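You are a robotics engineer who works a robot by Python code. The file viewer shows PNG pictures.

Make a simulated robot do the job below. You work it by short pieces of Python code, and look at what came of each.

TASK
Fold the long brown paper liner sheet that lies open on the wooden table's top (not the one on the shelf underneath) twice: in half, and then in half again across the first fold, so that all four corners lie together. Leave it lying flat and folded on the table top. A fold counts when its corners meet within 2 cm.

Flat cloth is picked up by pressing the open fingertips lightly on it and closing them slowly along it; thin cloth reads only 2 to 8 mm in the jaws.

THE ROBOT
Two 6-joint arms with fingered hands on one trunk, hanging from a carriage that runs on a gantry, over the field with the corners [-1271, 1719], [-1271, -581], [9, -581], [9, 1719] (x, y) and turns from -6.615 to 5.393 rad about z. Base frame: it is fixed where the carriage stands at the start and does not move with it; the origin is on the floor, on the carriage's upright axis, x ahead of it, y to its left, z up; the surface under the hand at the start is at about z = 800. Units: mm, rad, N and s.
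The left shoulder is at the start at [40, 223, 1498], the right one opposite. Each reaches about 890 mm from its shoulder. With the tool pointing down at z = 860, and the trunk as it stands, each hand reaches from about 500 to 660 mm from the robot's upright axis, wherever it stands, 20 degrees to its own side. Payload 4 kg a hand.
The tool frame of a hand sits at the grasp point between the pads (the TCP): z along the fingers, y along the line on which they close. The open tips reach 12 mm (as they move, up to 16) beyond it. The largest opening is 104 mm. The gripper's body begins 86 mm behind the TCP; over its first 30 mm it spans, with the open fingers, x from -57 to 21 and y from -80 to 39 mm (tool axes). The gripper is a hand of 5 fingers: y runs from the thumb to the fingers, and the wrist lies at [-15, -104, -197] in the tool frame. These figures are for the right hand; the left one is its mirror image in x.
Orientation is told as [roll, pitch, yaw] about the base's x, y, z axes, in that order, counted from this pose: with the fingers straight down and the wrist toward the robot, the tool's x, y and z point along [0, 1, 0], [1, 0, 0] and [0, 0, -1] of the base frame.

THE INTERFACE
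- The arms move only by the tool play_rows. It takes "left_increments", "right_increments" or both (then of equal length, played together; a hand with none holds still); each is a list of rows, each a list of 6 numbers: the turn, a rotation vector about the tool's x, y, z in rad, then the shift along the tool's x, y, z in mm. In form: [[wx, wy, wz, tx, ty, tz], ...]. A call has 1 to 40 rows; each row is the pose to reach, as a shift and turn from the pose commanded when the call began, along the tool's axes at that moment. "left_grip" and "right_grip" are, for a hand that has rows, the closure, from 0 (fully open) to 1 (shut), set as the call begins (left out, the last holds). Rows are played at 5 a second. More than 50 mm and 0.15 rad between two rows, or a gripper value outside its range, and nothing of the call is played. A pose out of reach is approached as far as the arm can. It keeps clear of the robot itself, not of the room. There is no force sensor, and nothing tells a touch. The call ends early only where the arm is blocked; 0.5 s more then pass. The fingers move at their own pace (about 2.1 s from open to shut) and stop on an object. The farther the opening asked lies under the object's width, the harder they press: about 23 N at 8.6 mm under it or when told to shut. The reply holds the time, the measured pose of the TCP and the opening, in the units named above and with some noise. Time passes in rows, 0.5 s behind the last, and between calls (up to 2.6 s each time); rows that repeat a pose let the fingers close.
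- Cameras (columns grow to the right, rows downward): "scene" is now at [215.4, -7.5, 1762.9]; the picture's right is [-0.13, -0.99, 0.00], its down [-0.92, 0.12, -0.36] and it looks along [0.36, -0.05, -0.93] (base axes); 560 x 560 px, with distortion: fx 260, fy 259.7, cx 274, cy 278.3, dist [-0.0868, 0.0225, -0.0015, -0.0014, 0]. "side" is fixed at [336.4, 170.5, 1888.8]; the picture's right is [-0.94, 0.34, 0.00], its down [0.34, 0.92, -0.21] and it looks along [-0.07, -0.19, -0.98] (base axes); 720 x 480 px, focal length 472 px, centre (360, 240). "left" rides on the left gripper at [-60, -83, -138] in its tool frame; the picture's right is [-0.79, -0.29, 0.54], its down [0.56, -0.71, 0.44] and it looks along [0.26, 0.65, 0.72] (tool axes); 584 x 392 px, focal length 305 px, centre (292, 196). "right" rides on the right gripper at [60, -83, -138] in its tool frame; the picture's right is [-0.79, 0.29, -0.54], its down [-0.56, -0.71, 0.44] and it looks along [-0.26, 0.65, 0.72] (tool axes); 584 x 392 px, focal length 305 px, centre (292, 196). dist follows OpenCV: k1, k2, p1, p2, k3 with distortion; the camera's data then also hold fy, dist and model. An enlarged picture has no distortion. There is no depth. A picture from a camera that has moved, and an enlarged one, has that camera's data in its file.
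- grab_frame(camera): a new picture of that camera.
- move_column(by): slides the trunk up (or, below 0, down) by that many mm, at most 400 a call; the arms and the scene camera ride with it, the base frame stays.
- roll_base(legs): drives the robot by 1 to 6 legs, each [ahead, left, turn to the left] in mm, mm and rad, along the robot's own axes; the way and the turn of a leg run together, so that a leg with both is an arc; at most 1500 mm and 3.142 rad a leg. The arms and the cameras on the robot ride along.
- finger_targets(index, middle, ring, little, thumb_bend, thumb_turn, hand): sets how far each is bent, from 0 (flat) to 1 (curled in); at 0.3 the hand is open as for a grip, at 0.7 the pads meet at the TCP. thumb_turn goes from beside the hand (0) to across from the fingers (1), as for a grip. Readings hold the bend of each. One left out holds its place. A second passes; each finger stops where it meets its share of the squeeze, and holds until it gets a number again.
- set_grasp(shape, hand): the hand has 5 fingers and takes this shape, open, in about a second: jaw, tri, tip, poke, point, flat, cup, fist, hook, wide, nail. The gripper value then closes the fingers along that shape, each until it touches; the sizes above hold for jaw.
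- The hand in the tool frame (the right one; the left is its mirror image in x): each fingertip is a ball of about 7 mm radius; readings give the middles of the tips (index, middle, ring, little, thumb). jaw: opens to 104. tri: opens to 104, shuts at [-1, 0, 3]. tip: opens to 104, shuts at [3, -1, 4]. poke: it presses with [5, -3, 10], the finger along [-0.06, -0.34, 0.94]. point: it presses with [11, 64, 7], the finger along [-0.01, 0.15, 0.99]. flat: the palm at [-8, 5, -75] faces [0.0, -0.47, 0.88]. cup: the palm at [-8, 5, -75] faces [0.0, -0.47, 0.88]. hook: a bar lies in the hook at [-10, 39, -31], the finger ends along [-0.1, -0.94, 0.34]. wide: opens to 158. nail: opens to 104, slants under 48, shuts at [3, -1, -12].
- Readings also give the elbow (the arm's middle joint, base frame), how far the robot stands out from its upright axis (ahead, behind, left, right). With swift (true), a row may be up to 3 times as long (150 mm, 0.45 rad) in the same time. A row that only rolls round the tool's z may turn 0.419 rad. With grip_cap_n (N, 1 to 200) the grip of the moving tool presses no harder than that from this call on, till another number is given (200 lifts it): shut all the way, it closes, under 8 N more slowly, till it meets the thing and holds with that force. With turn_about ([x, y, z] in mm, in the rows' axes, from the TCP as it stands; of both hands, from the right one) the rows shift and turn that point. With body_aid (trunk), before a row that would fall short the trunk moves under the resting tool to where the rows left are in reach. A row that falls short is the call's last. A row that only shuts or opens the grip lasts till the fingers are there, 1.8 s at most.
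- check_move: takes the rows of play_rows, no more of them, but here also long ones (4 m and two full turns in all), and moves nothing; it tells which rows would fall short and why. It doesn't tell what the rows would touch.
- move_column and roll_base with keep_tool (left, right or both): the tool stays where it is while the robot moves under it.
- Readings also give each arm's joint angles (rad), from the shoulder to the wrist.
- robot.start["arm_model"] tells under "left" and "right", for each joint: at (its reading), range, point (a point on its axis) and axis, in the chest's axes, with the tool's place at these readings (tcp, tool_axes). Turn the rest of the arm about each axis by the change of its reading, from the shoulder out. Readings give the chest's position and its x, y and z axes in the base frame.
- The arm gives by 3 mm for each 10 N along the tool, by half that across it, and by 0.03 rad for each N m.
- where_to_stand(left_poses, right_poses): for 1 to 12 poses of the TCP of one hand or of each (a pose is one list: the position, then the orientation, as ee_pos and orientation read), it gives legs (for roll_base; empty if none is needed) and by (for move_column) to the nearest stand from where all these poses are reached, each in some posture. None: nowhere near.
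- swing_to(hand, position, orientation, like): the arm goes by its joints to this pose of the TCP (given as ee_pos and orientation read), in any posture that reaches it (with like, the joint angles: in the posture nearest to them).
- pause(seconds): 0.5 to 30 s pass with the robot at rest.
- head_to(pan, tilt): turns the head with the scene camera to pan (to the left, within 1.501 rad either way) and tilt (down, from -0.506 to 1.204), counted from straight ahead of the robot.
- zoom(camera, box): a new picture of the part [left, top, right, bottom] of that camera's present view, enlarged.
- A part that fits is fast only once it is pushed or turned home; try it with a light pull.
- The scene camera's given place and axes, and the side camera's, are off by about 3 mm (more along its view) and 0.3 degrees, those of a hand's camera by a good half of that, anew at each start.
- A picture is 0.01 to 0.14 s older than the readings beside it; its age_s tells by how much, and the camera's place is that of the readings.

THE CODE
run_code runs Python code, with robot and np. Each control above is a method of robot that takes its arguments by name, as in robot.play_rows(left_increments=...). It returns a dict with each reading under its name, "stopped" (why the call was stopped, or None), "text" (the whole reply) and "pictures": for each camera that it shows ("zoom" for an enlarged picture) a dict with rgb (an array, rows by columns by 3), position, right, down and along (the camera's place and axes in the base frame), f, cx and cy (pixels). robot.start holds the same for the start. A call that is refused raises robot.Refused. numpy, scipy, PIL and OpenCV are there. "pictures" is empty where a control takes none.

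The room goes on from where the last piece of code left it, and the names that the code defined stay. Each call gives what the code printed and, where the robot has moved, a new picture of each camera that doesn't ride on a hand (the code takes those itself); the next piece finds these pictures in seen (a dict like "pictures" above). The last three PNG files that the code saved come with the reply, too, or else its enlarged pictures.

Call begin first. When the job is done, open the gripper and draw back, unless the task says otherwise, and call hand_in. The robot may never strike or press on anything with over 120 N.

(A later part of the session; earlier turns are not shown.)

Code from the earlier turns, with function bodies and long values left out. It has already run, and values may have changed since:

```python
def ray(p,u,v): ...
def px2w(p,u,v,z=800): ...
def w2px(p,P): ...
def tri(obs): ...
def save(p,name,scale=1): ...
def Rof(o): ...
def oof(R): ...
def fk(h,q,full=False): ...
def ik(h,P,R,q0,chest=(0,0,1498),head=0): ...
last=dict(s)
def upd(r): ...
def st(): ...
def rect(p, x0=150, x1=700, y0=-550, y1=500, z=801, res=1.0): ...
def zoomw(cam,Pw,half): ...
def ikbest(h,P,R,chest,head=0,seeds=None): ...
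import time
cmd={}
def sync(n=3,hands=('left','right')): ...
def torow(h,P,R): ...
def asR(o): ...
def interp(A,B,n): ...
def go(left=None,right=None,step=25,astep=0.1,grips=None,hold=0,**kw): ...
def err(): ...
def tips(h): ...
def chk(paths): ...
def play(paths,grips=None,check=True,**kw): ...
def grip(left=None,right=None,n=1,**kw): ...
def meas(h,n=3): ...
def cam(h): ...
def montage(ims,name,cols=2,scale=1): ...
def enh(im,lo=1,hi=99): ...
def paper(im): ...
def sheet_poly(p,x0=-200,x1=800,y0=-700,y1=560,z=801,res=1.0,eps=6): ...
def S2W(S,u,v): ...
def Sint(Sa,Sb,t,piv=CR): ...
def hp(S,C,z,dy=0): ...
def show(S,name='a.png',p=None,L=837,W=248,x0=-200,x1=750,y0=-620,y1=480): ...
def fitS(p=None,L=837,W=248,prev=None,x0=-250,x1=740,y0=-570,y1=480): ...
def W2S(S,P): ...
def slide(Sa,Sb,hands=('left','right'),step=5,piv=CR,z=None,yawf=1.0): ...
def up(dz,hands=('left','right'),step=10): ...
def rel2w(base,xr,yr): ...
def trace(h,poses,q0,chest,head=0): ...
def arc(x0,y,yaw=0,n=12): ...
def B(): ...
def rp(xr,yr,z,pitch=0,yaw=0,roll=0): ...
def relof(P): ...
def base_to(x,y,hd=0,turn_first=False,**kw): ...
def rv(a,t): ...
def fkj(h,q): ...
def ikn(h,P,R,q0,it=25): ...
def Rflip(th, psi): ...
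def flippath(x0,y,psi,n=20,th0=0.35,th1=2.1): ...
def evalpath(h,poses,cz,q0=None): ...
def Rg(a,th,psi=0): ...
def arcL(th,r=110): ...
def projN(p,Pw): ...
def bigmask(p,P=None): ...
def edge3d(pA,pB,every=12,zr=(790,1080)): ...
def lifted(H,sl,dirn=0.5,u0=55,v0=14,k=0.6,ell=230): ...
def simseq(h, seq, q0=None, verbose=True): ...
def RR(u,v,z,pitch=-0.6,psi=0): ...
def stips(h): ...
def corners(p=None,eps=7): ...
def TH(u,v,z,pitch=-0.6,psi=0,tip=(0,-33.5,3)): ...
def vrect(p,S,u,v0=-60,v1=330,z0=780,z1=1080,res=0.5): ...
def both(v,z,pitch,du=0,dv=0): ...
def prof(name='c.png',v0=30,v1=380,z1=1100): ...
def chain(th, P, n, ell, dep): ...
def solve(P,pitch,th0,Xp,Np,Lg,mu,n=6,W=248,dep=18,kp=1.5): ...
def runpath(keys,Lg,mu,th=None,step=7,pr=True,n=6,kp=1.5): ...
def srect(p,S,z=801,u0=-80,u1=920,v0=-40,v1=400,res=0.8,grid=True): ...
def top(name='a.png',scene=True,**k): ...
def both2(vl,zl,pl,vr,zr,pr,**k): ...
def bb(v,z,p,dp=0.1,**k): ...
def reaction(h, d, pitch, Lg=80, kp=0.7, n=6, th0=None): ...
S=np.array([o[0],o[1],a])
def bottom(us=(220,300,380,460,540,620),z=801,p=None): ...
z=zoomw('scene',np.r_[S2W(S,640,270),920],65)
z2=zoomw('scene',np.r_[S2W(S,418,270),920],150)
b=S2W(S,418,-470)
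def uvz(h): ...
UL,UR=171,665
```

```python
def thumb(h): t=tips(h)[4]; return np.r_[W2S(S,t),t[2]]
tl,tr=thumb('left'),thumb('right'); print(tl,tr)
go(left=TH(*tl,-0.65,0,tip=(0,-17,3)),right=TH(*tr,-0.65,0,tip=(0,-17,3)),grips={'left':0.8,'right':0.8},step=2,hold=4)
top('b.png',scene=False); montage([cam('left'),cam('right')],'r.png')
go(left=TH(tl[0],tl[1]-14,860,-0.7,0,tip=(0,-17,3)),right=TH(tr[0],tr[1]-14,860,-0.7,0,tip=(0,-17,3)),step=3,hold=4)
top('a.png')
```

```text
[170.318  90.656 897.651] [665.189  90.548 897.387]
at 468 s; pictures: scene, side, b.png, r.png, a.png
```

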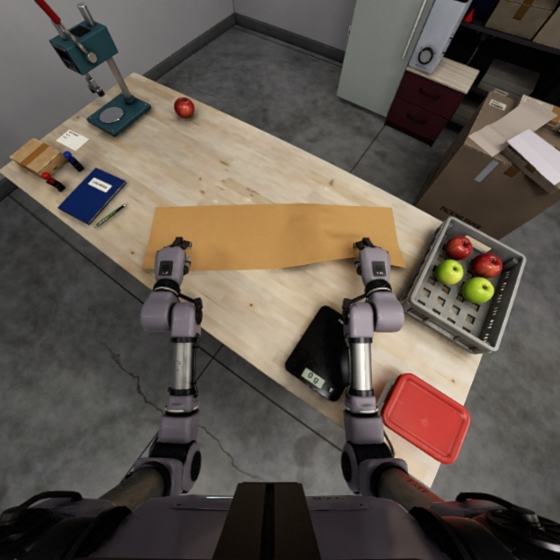

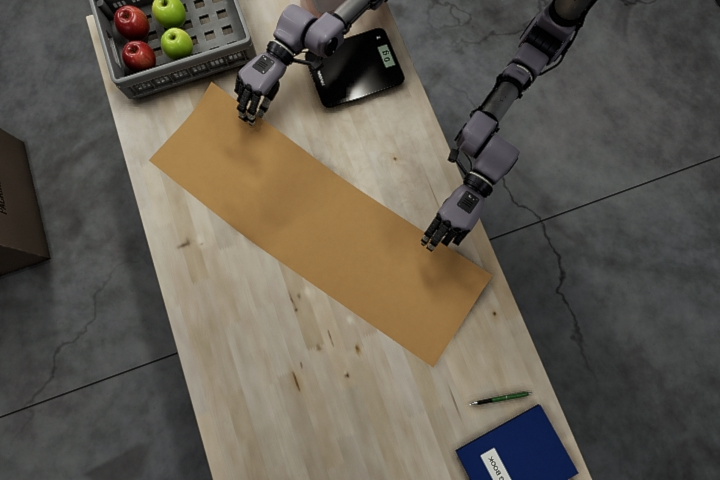

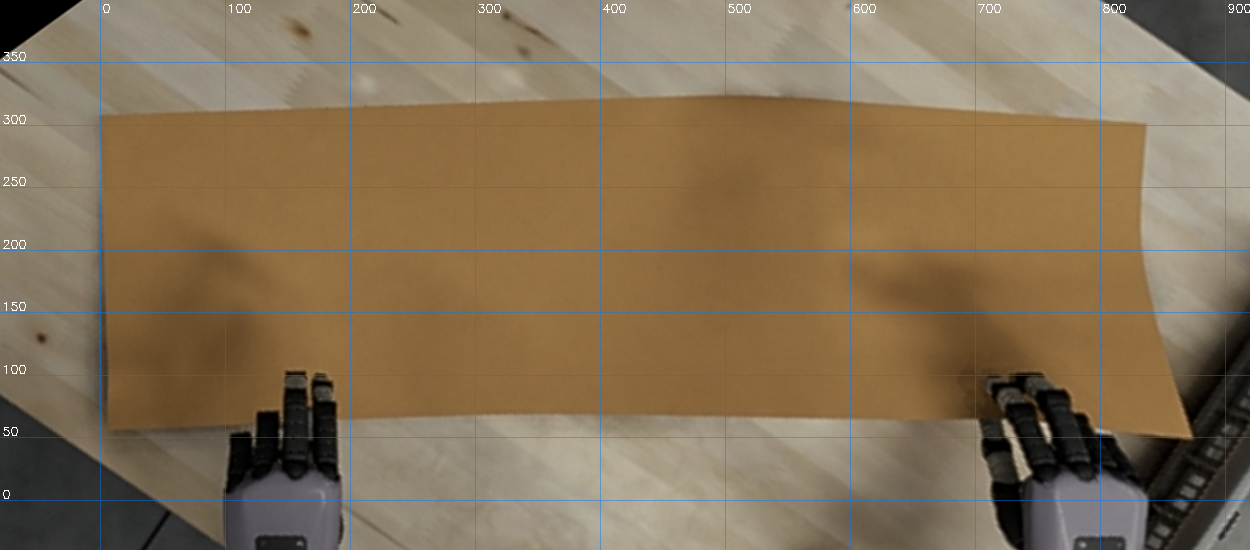

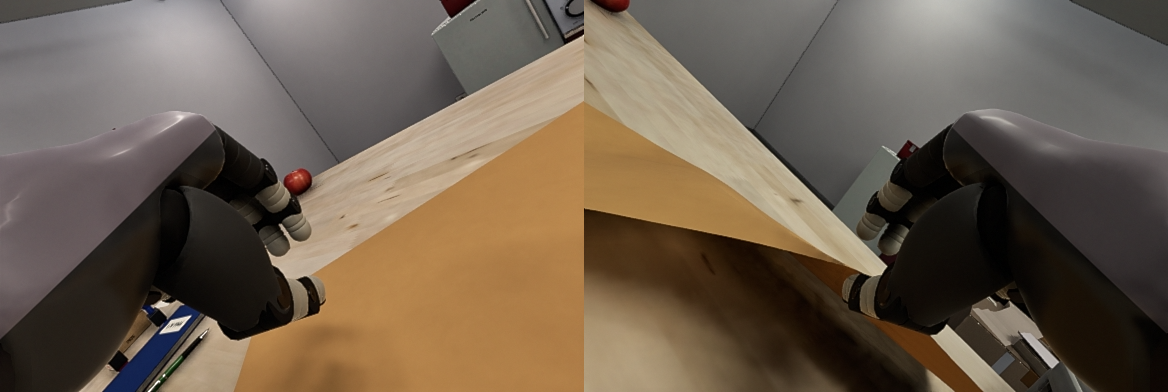

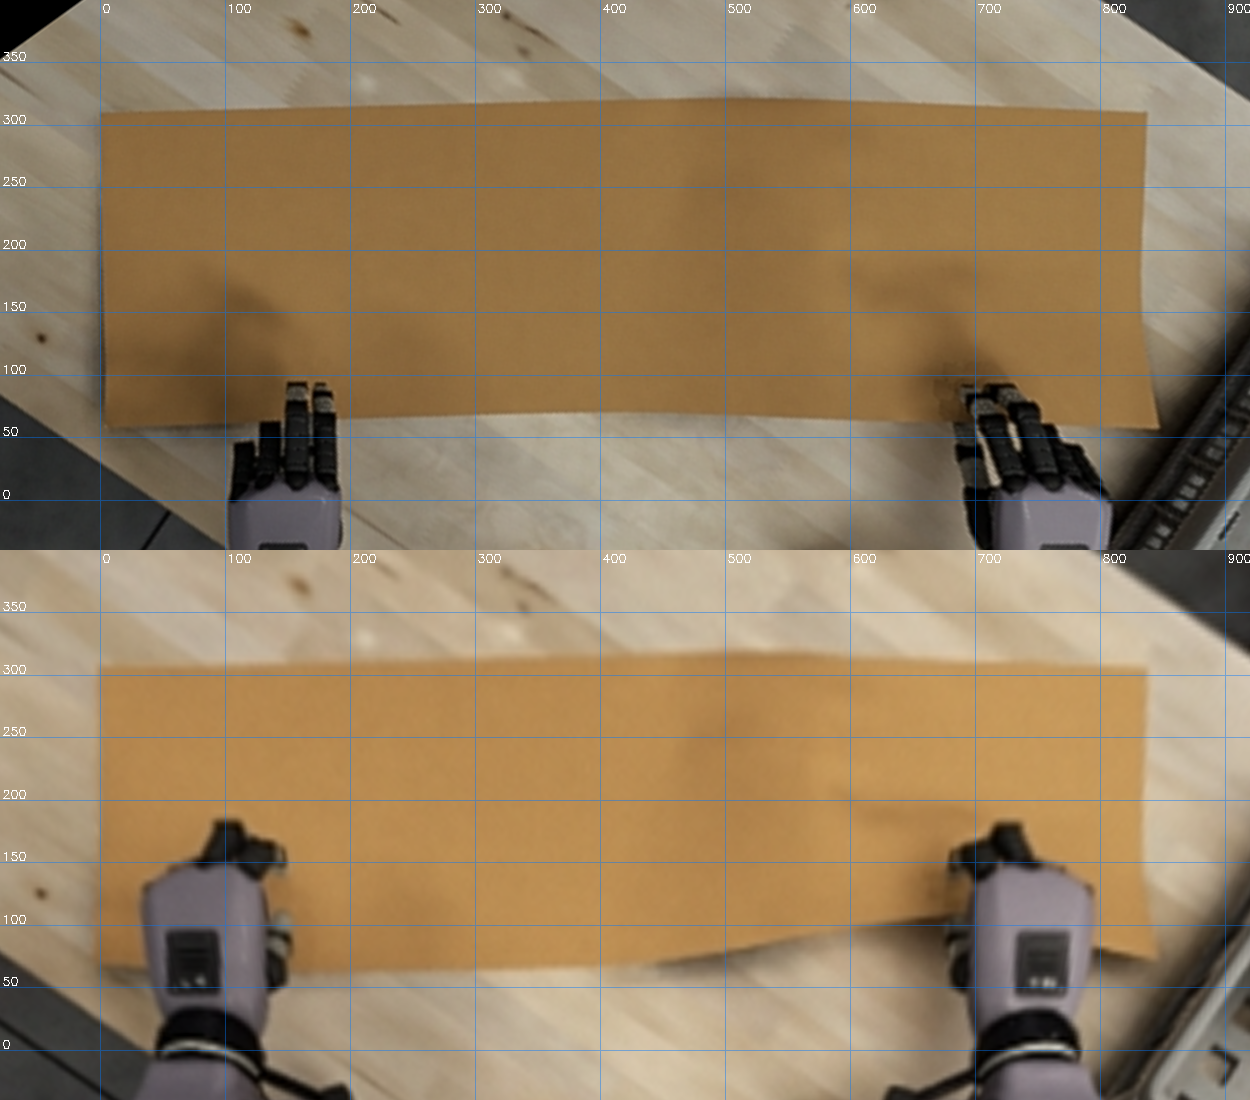

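```python
go(left=RR(171,40,960,-0.3),grips={'left':0.3})
print(simseq('right',[(B(),1286,*cmd['right']),([*S2W(S,200,-440),S[2]],1286,*cmd['right']),([*S2W(S,200,-440),S[2]],1286,*TH(420,80,860,-0.66,0,tip=(0,-17,3)))]))
b=S2W(S,200,-440); base_to(b[0],b[1],S[2],keep_tool='right'); st(); print(thumb('right'))
go(left=RR(70,200,850,-0.015,-0.7)); 
top('a.png'); save(cam('right'),'r.png')
```

```text
right err 0.000 sv 0.07 marg 0.37 q1min -0.03 [-0.2   0.6   0.    1.63  0.16 -0.08  0.44] elbow [ -59. -643. 1002.] j5 [ 231. -522.  957.]
right err 0.000 sv 0.09 marg 0.22 q1min -0.18 [-0.14 -0.18  0.    1.9  -0.05 -0.45 -0.14] elbow [-196. -425.  947.] j5 [ 100. -314.  965.]
[-0.144 -0.184  0.     1.9   -0.051 -0.449 -0.137]
left [-24.1, 192.6, 958.6] [-0.003, -0.302, 0.597] w 70.0 q [0.084, -0.106, 0.0, 2.176, -0.072, -1.312, -0.063]
right [390.4, -389.4, 874.3] [0.006, -0.701, 0.592] w 20.9 q [-0.202, 0.606, 0.0, 1.634, 0.147, -0.08, 0.464]
base [-306.8, -298.9, 0.598] chest [-307.9, -300.6, 1284.8] t 476.4
[660.803  73.498 859.504]
at 479 s; pictures: scene, side, a.png, r.png
```

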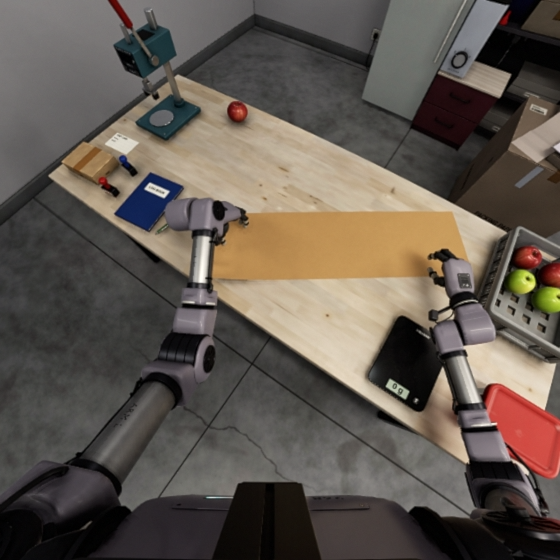

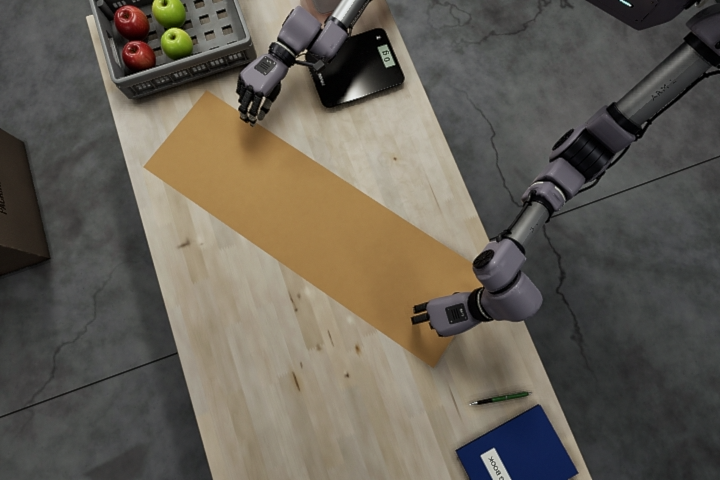

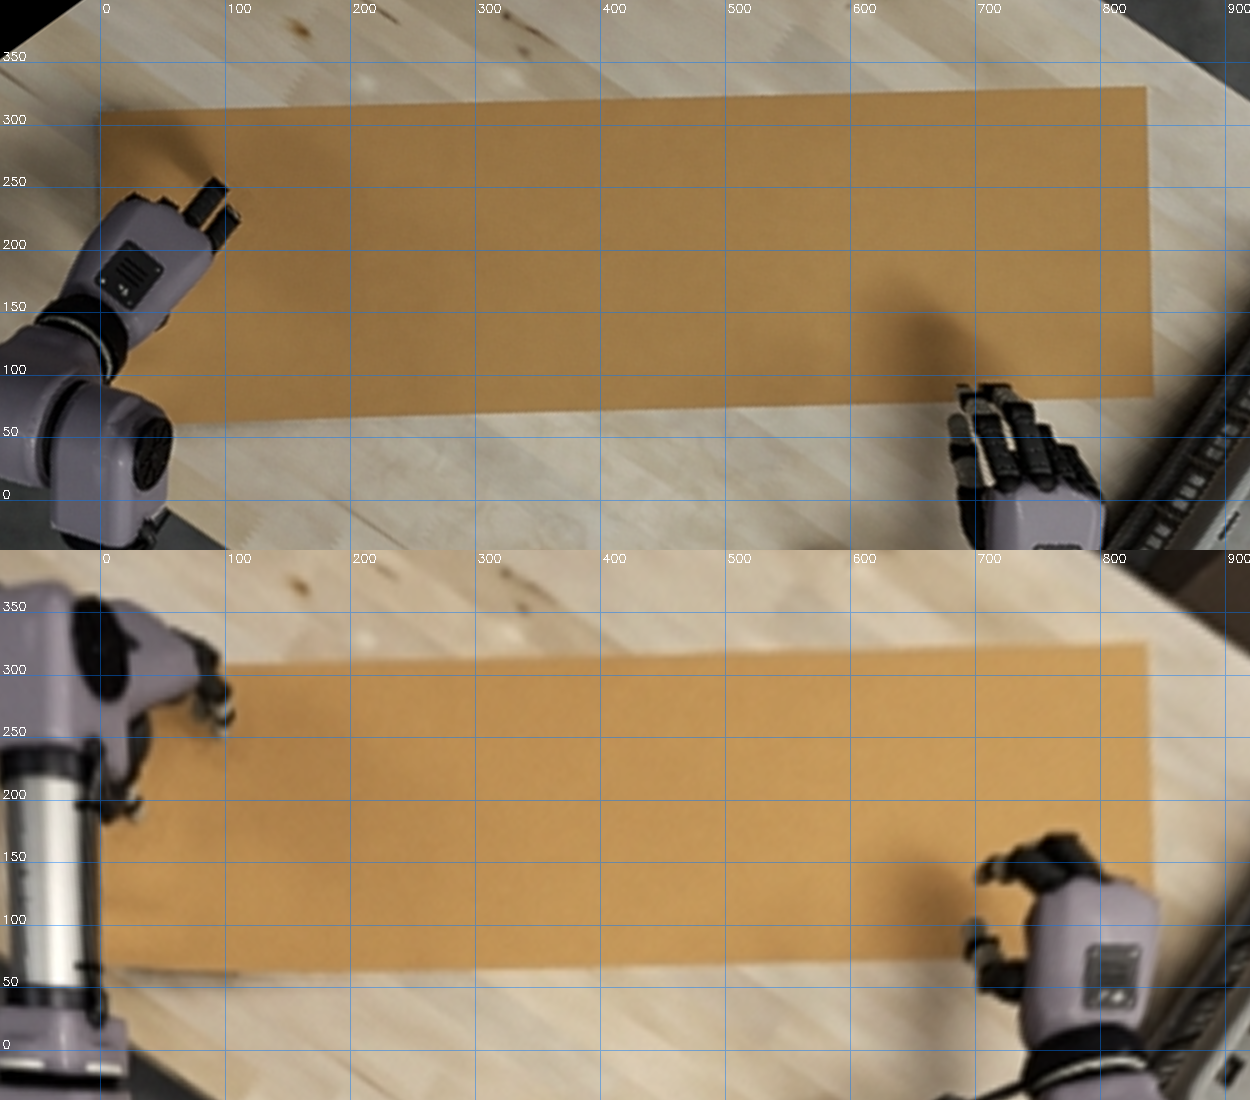

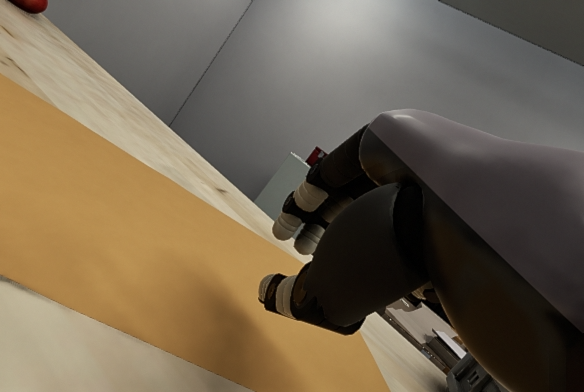

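```python
go(right=RR(600,80,960,-0.3),left=RR(30,130,960,-0.015,-0.3),grips={'left':0.3,'right':0.3})
upd(robot.move_column(by=125)); sync()
go(left=rp(480,300,1030),right=rp(480,-300,1030))
base_to(-280,-90,0)
S,d=fitS(); print(S,d)
S1=np.array([-102,192,0.58])
CL=(130,130);CR=(540,124)
def seat(S,C,dys,z=810.4):
    go(**{h:hp(S,C[h],850,dys[h]) for h in C})
    go(**{h:hp(S,C[h],817,dys[h]) for h in C},step=8,hold=1)
    P={h:meas(h,2)[0] for h in C}; off={h:P[h][2]-817 for h in C}; print('z offsets',off)
    go(**{h:hp(S,C[h],z-np.clip(off[h],-1.5,1.5),dys[h]) for h in C},step=2,hold=1)
seat(S,dict(left=CL,right=CR),dict(left=-0.6,right=-0.3))
for f in [0.6,1.0,1.0]:
    Sb=Sint(S,S1,f,(418,124))
    if np.linalg.norm(Sb[:2]-S[:2])<4: break
    slide(S,Sb,step=3.5,piv=(418,124)); S,d=fitS(); print(Sb,S,d)
up(12,step=3); upd(robot.move_column(by=100)); sync()
S,d=fitS(); print(S,d); show(S)
```

```text
[ -0.09  139.17    0.626] (841.29541015625, 251.2096710205078)
Traceback (most recent call last):
  File "code72", line 14, in <module>
    seat(S,dict(left=CL,right=CR),dict(left=-0.6,right=-0.3))
    ~~~~^^^^^^^^^^^^^^^^^^^^^^^^^^^^^^^^^^^^^^^^^^^^^^^^^^^^^
  File "code72", line 10, in seat
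    go(**{h:hp(S,C[h],850,dys[h]) for h in C})
    ~~^^^^^^^^^^^^^^^^^^^^^^^^^^^^^^^^^^^^^^^^
  File "code7", line 39, in go
    return play({h:interp(cmd[h],t,n)+[t]*hold for h,t in T.items()},grips,**kw)
  File "code9", line 12, in play
    if bad: raise RuntimeError('would fall short: %s'%bad)
            ^^^^^^^^^^^^^^^^^^^^^^^^^^^^^^^^^^^^^^^^^^^^^^
RuntimeError: would fall short: [('left hand would fall short', "row 12, 13 (row 12: the arm would meet the robot's body; short by 6.0 mm and 0.0 rad; the last pose is in reach with the trunk moved by 50.0 mm; with body_aid the robot looks for a place from which the rows are in reach)"), ('right hand would fall short', 'row 13 (row 13: the arm is stretched; short by 7.0 mm and 0.0 rad; the last pose is in reach with the trunk moved by -100.0 mm; with body_aid the robot looks for a place from which the rows are in reach)')]
at 491 s; pictures: scene, side
```

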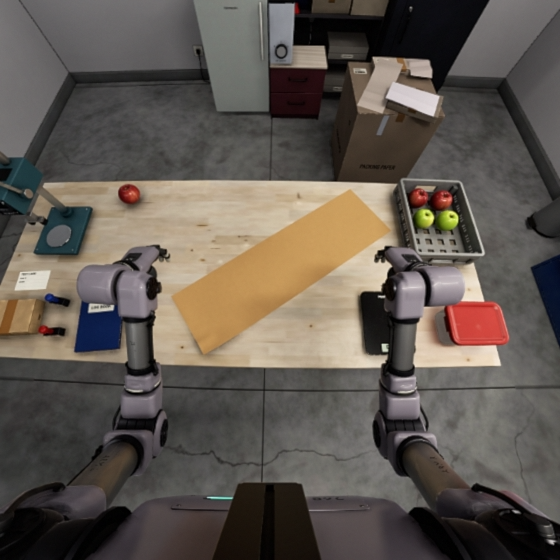

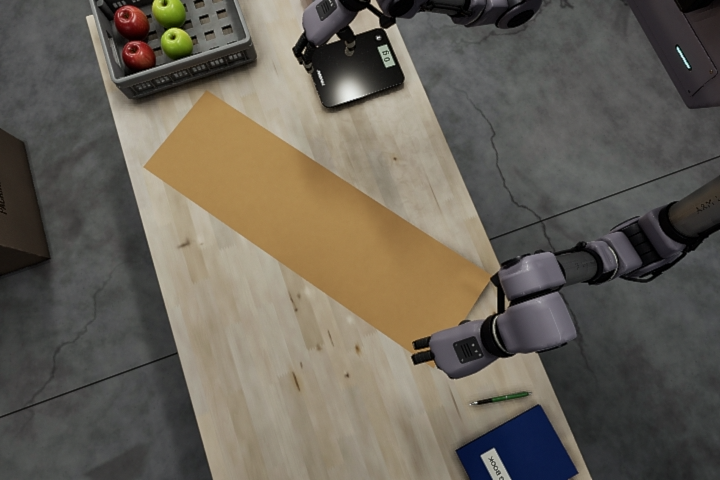

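```python
b=S2W(S,330,-430); base_to(b[0],b[1],0.6)
CL=(110,130);CR=(660,124)
seat(S,dict(left=CL,right=CR),dict(left=-0.35,right=0.35))
for f in [0.6,1.0,1.0]:
    Sb=Sint(S,S1,f,(418,124))
    if np.linalg.norm(Sb[:2]-S[:2])<4: break
    slide(S,Sb,step=3.5,piv=(418,124)); S,d=fitS(); print(Sb,S,d)
up(12,step=3); upd(robot.move_column(by=100)); sync()
S,d=fitS(); print(S,d); show(S)
```

```text
z offsets {'left': np.float64(0.7999999999999545), 'right': np.float64(1.1000000000000227)}
[-61.321 170.937   0.598] [-58.973 172.812   0.592] (842.396240234375, 251.69615173339844)
[-102.    192.      0.58] [-100.782  190.976    0.577] (840.0648803710938, 252.632568359375)
[-105.046  190.022    0.584] (839.4149169921875, 252.35989379882812)
at 516 s; pictures: scene, side, a.png
```

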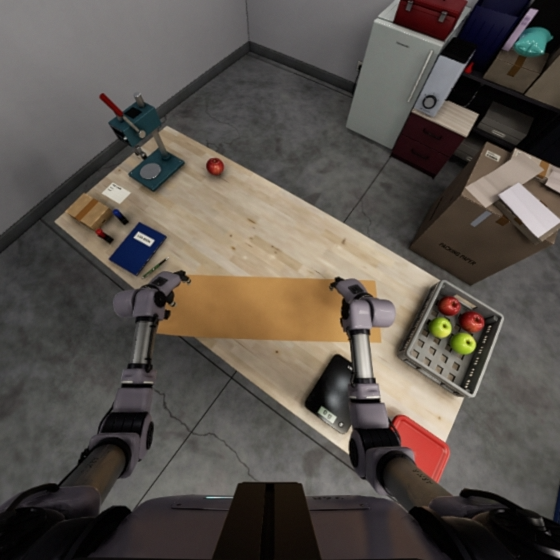

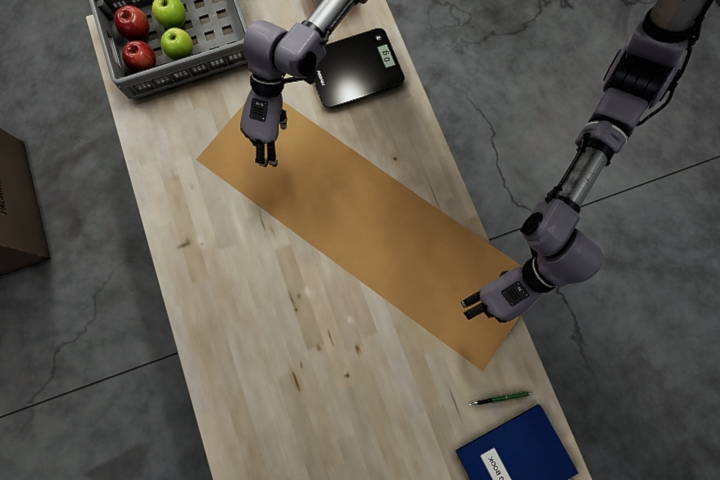

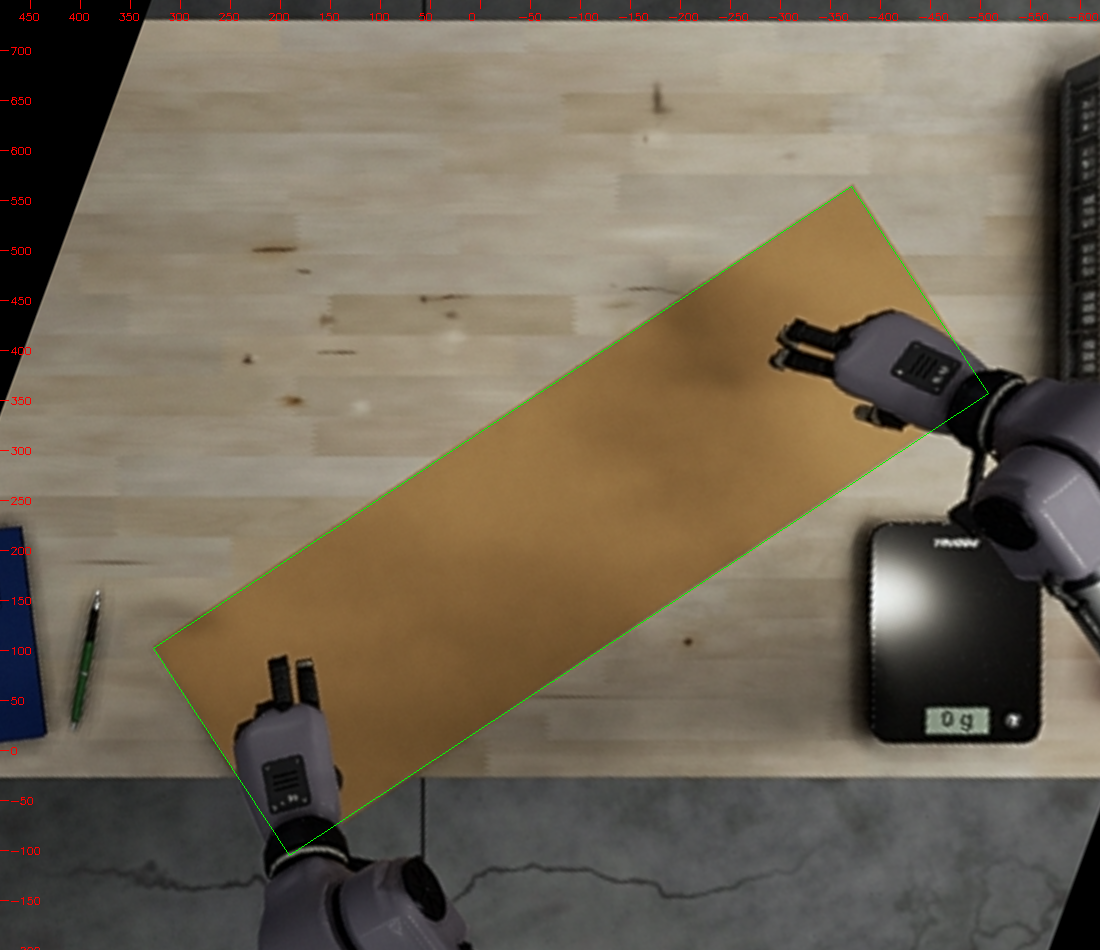

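```python
S=np.array([-103,191,0.581])
go(left=rp(560,270,1050,-0.3),right=rp(560,-300,1120,-0.3),grips={'left':0.5,'right':0.5})
b=S2W(S,235,-700); base_to(b[0],b[1],S[2])
go(left=rp(600,230,1090,-0.6,-0.2),right=rp(620,-300,1250,-0.6))
upd(robot.move_column(by=float(1190-last['chest position'][2]))); sync(); st()
go(left=TH(50,-60,786,-0.65,-0.3),step=12)
print(stips('left'))
go(left=TH(62,22,786,-0.65,-0.3),step=6,hold=1); print(stips('left'))
save(cam('left'),'l.png',1.3); save(zoomw('scene',np.r_[S2W(S,60,0),800],60),'b.png')
```

```text
left [-189.0, 136.3, 768.9] [0.005, -0.596, 0.393] w 52.2 q [0.079, 0.002, 0.0, 1.728, 0.328, -0.593, -0.34]
right [120.1, -295.2, 930.7] [-0.002, -0.596, 0.591] w 52.4 q [0.255, 0.115, 0.0, 1.967, 0.073, -0.977, 0.052]
base [-561.3, -388.1, 0.589] chest [-560.0, -388.0, 1192.3] t 531.1
[[73.0, -12.0, 827.0], [56.0, -6.0, 827.0], [20.0, -65.0, 849.0], [3.0, -68.0, 853.0], [49.0, -61.0, 787.0]]
[[85.0, 69.0, 829.0], [67.0, 75.0, 829.0], [31.0, 16.0, 851.0], [14.0, 13.0, 855.0], [60.0, 21.0, 789.0]]
at 537 s; pictures: scene, side, l.png, b.png
```

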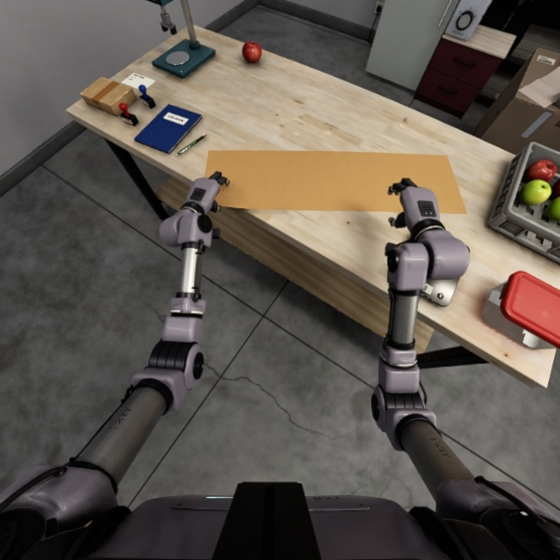

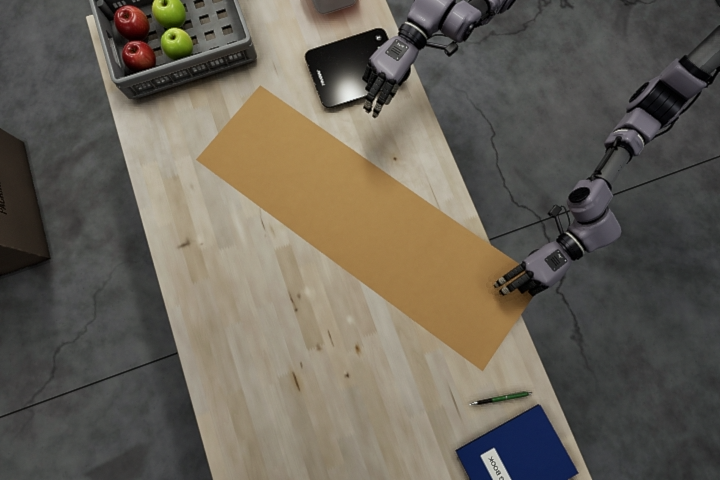

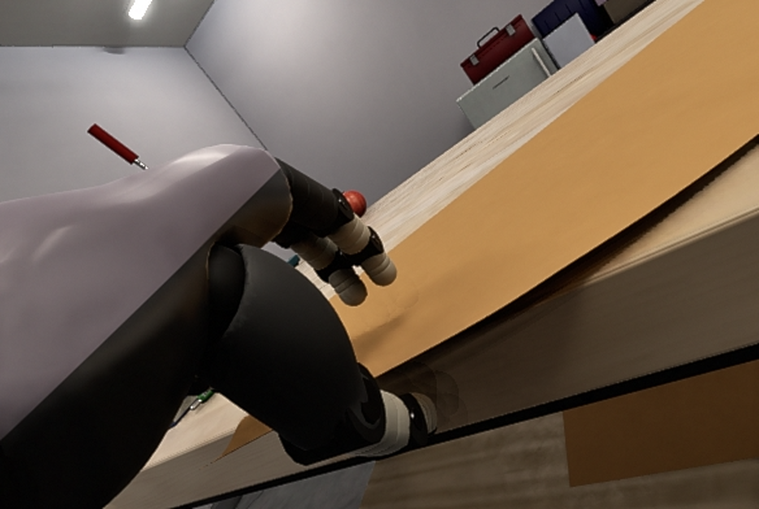

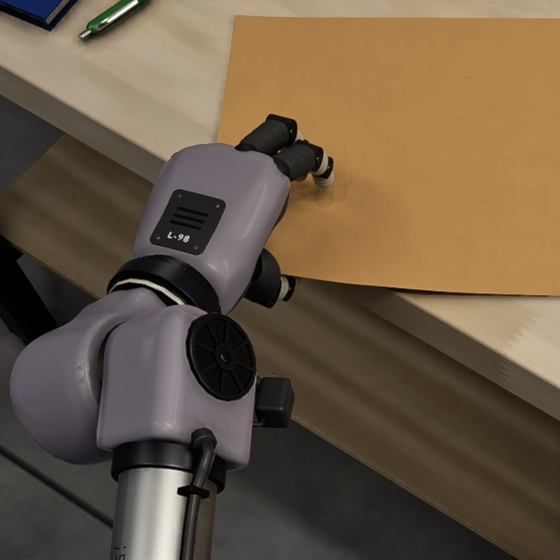

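```python
st()
print(S)
```

```text
left [-28.3, 158.8, 811.8] [0.0, -0.652, 0.276] w 52.2 q [0.538, -0.084, 0.0, 1.204, 0.489, -0.525, -0.576]
right [119.7, -295.2, 930.5] [-0.002, -0.596, 0.591] w 52.4 q [0.255, 0.113, 0.0, 1.967, 0.073, -0.976, 0.052]
base [-561.4, -388.1, 0.589] chest [-560.1, -388.0, 1192.3] t 536.8
[-103.     191.       0.581]
at 537 s; pictures: none, as the robot has not moved
```

```python
montage([cam('side'),cam('scene'),cam('left'),cam('right')],'a.png')
top('b.png')
print(stips('left'),stips('right'))
```

```text
[[85.0, 69.0, 829.0], [67.0, 75.0, 829.0], [31.0, 16.0, 851.0], [14.0, 13.0, 855.0], [60.0, 21.0, 789.0]] [[520.0, -51.0, 946.0], [538.0, -51.0, 946.0], [555.0, -117.0, 972.0], [571.0, -122.0, 975.0], [529.0, -108.0, 909.0]]
at 537 s; pictures: a.png, b.png
```

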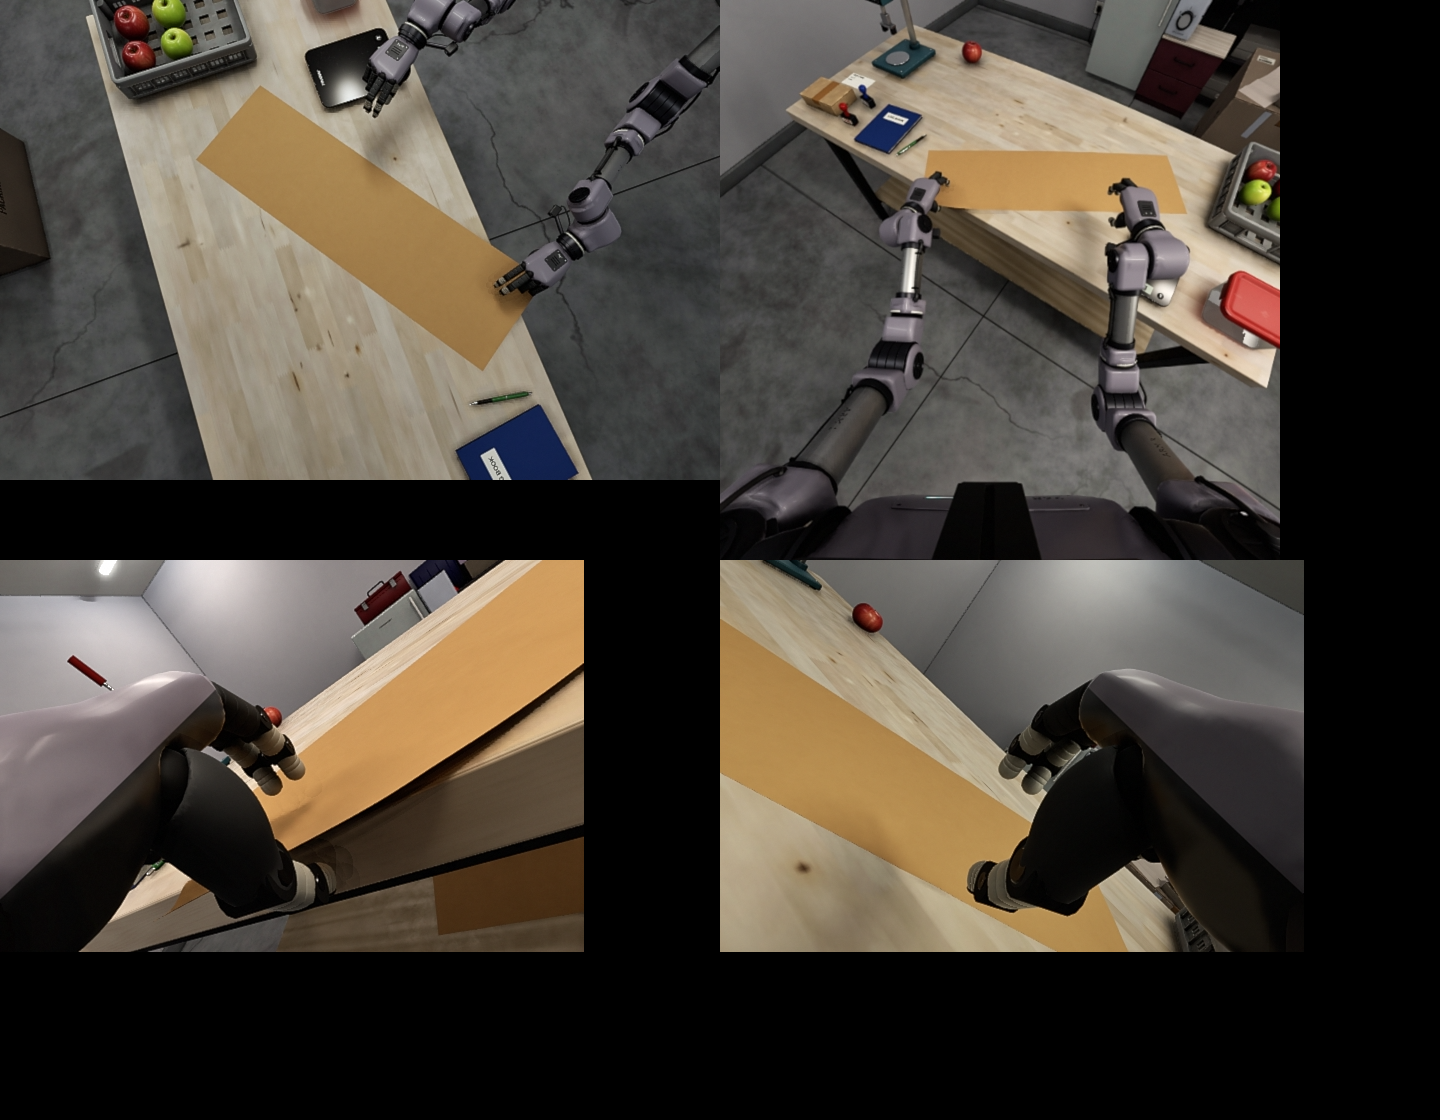

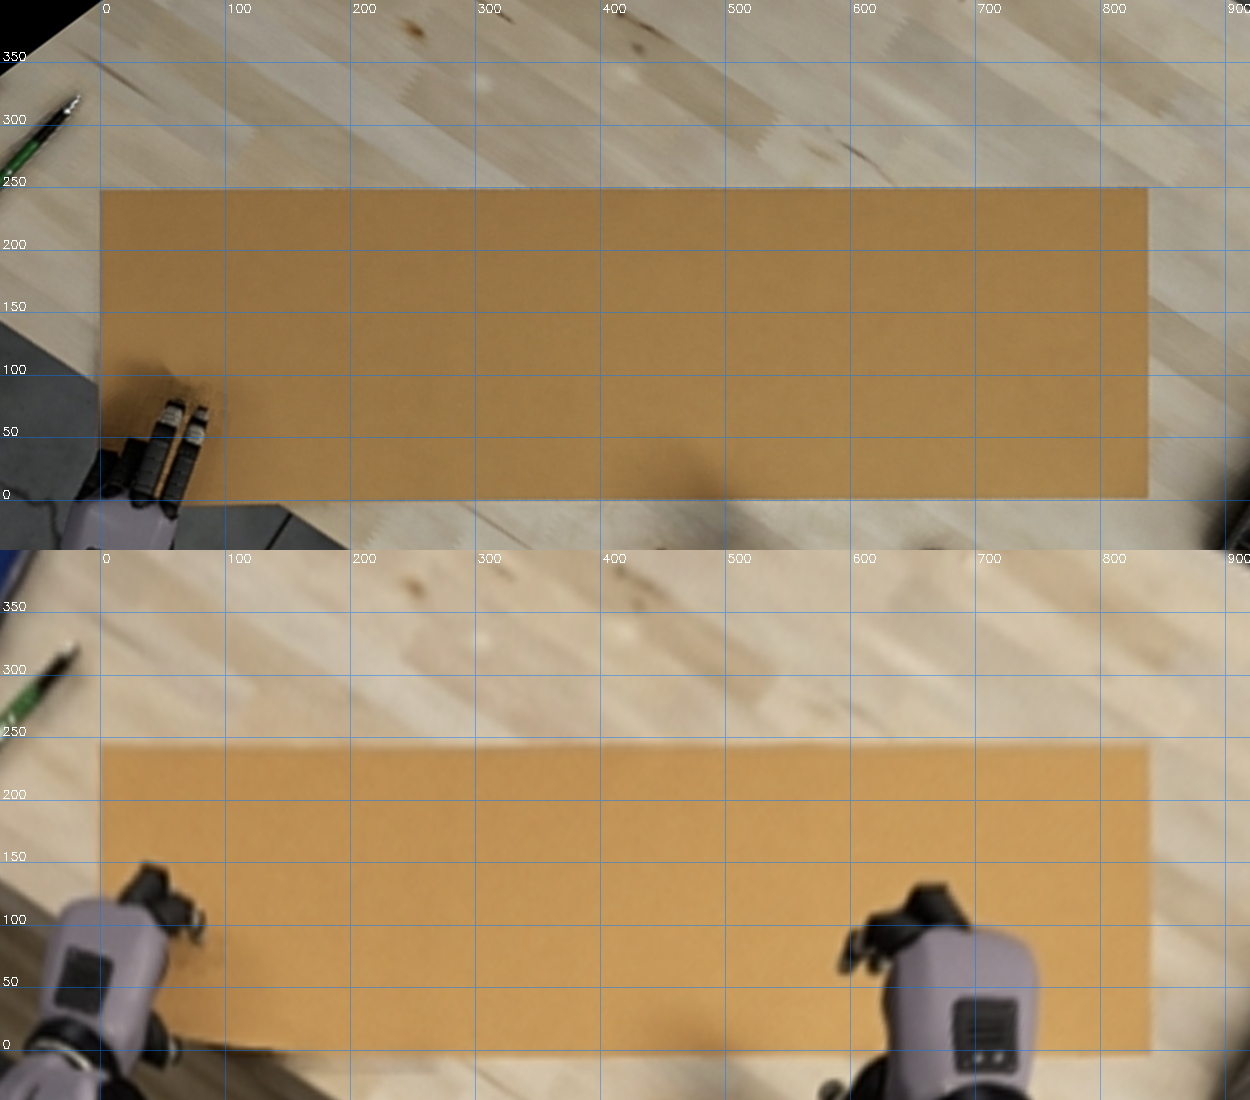

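```python
dg=np.array([np.sin(S[2]),np.cos(S[2])])
path=[]
for z in np.arange(792,891,7.0):
    H=max(z+7-801,0); s=0.62*H*H/230
    path.append(TH(62+s*dg[0],22+s*dg[1],z,-0.65,-0.3))
play({'left':path})
print(thumb('left'),stips('left'))
montage([cam('side'),cam('scene'),cam('left'),cam('right')],'a.png')
top('b.png')
```

```text
[ 75.462  42.462 890.169] [[100.0, 91.0, 930.0], [83.0, 97.0, 930.0], [47.0, 38.0, 953.0], [30.0, 35.0, 956.0], [75.0, 42.0, 890.0]]
at 540 s; pictures: scene, side, a.png, b.png
```

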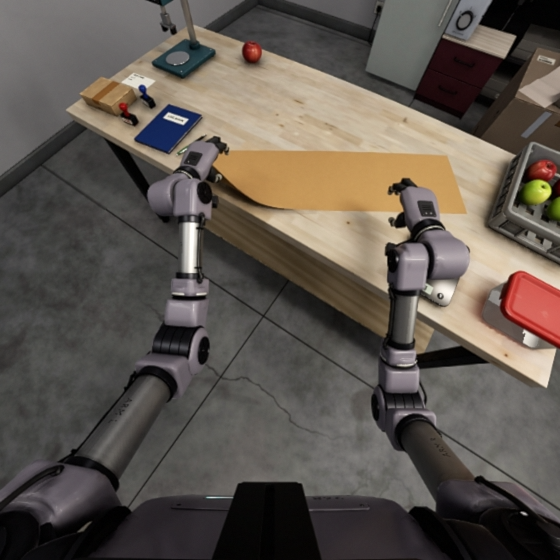

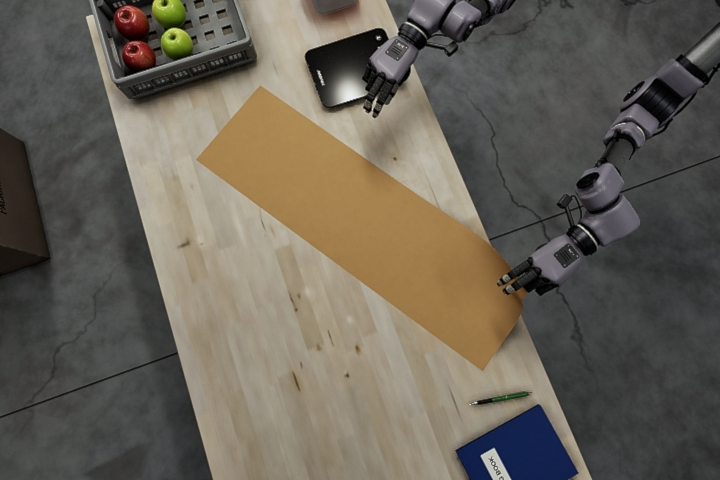

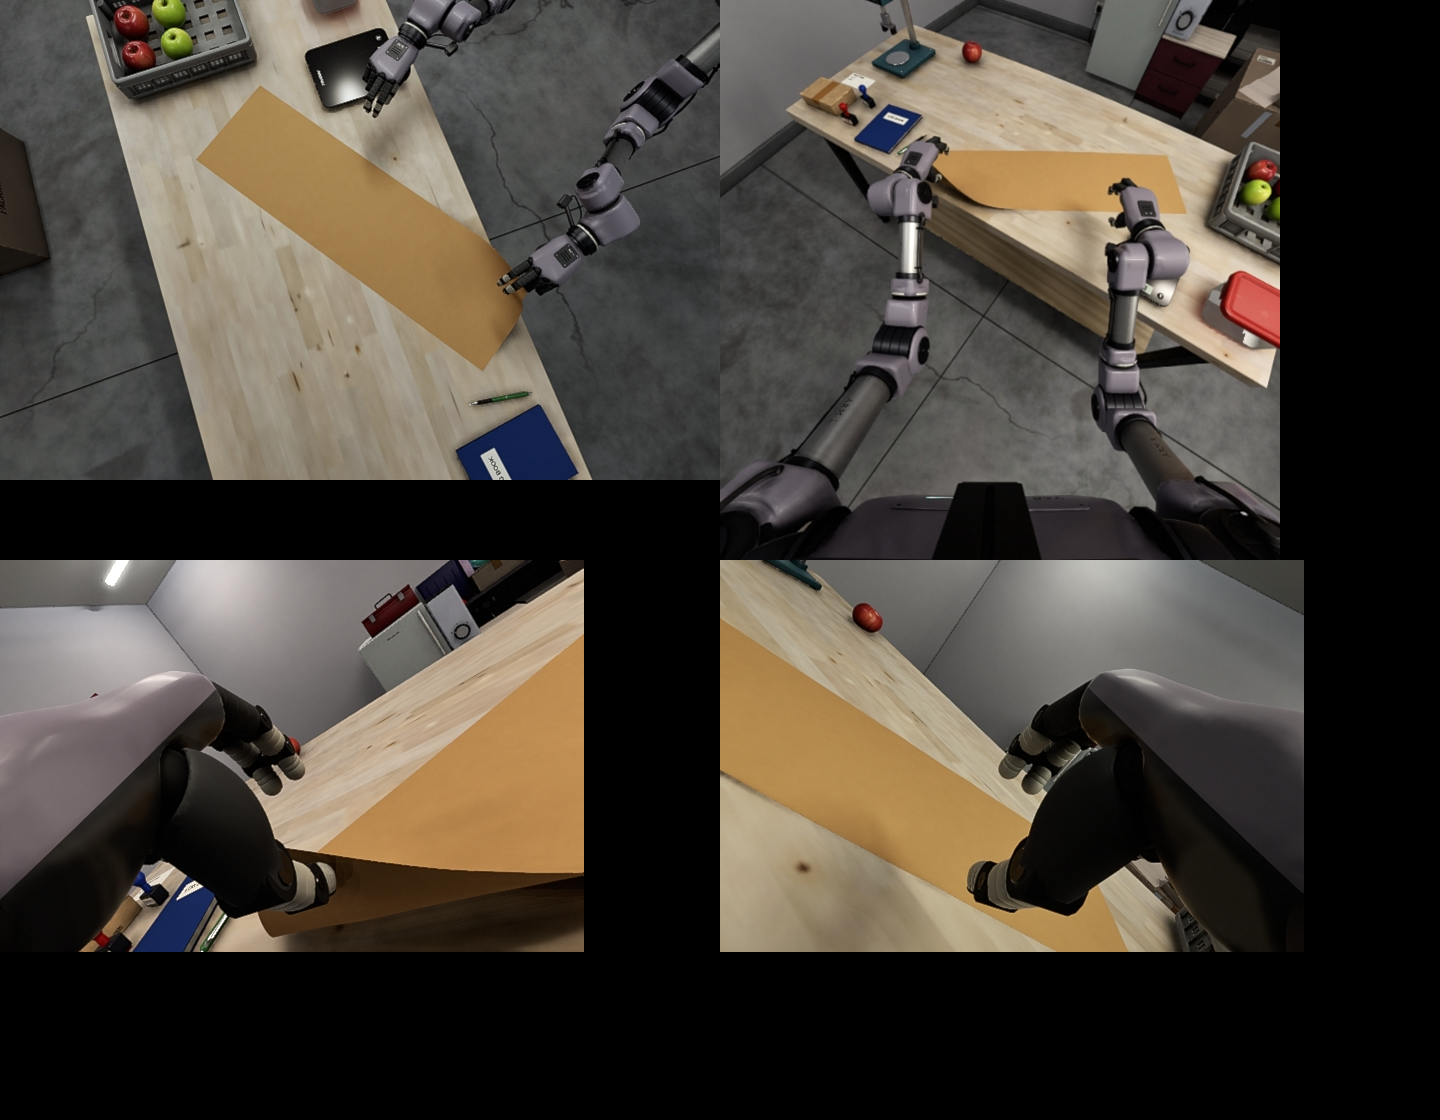

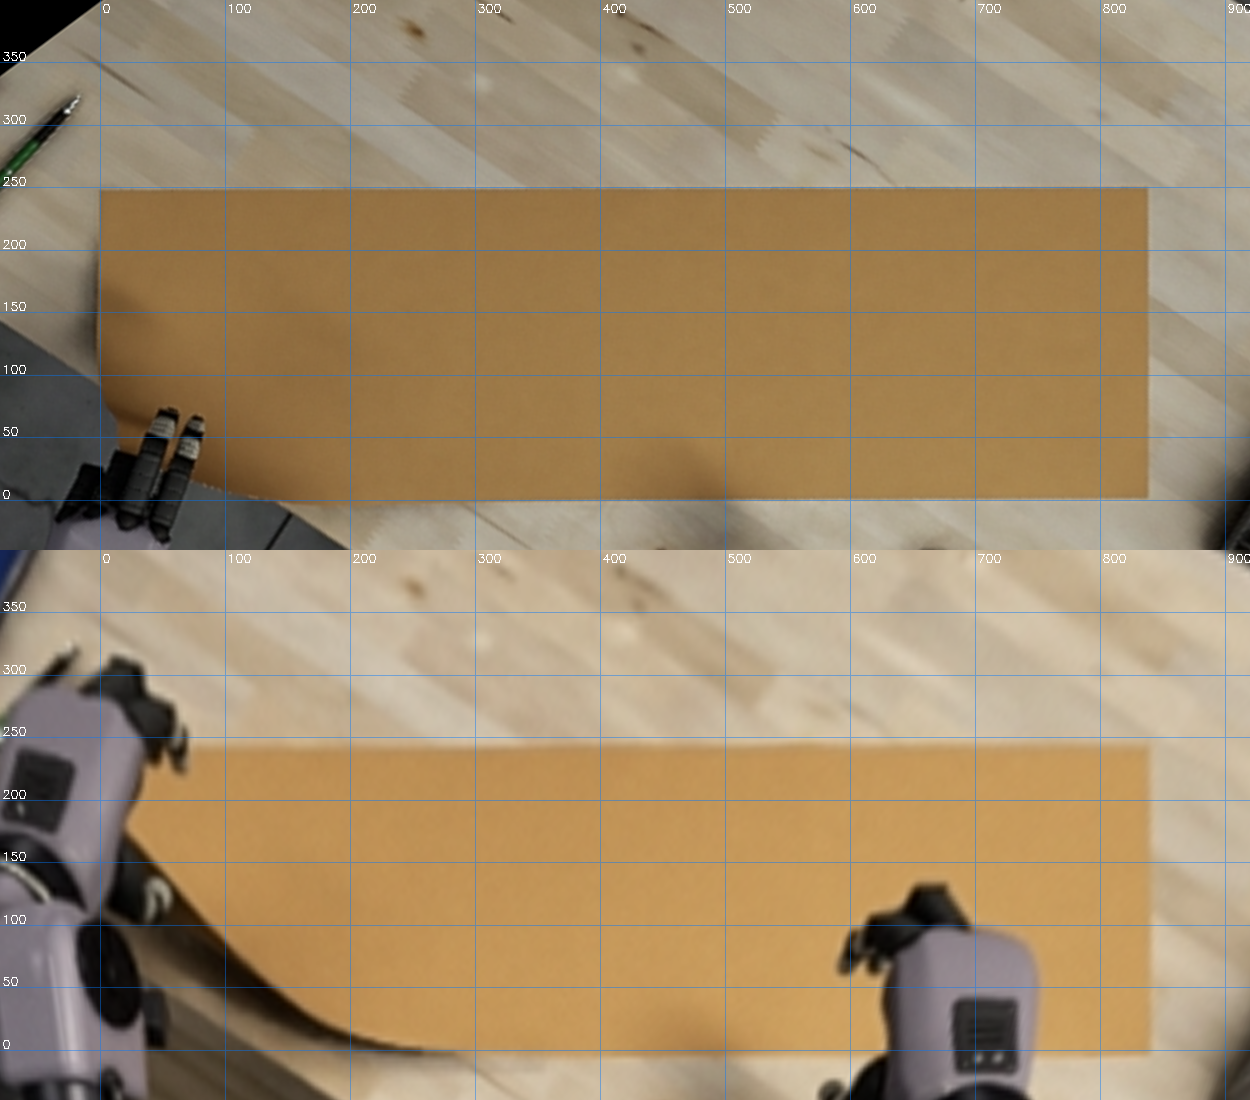

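```python
tu,tv,tz=75.5,42.5,890
for g,ty in((0.62,-27),(0.74,-21),(0.86,-14.5),(1.0,-9)):
    T=TH(tu,tv,tz,-0.65,-0.3,tip=(0,ty,3))
    play({'left':interp(cmd['left'],T,2)+[T]*2},{'left':g},grip_cap_n=6)
    print(g,last['left_gripper_width'],np.round(thumb('left'),1))
grip(left=1.0,n=5)
print(stips('left'),last['left_gripper_width'])
montage([cam('side'),cam('scene'),cam('left'),cam('right')],'a.png')
top('b.png')
```

```text
0.62 39.6 [ 74.8  42.  891. ]
0.74 27.9 [ 74.1  43.2 891.6]
0.86 17.2 [ 75.6  40.8 893.7]
1.0 0.0 [ 74.3  44.7 891. ]
[[84.0, 52.0, 897.0], [67.0, 53.0, 895.0], [37.0, 14.0, 949.0], [21.0, 13.0, 949.0], [74.0, 44.0, 891.0]] 0.0
at 547 s; pictures: scene, side, a.png, b.png
```

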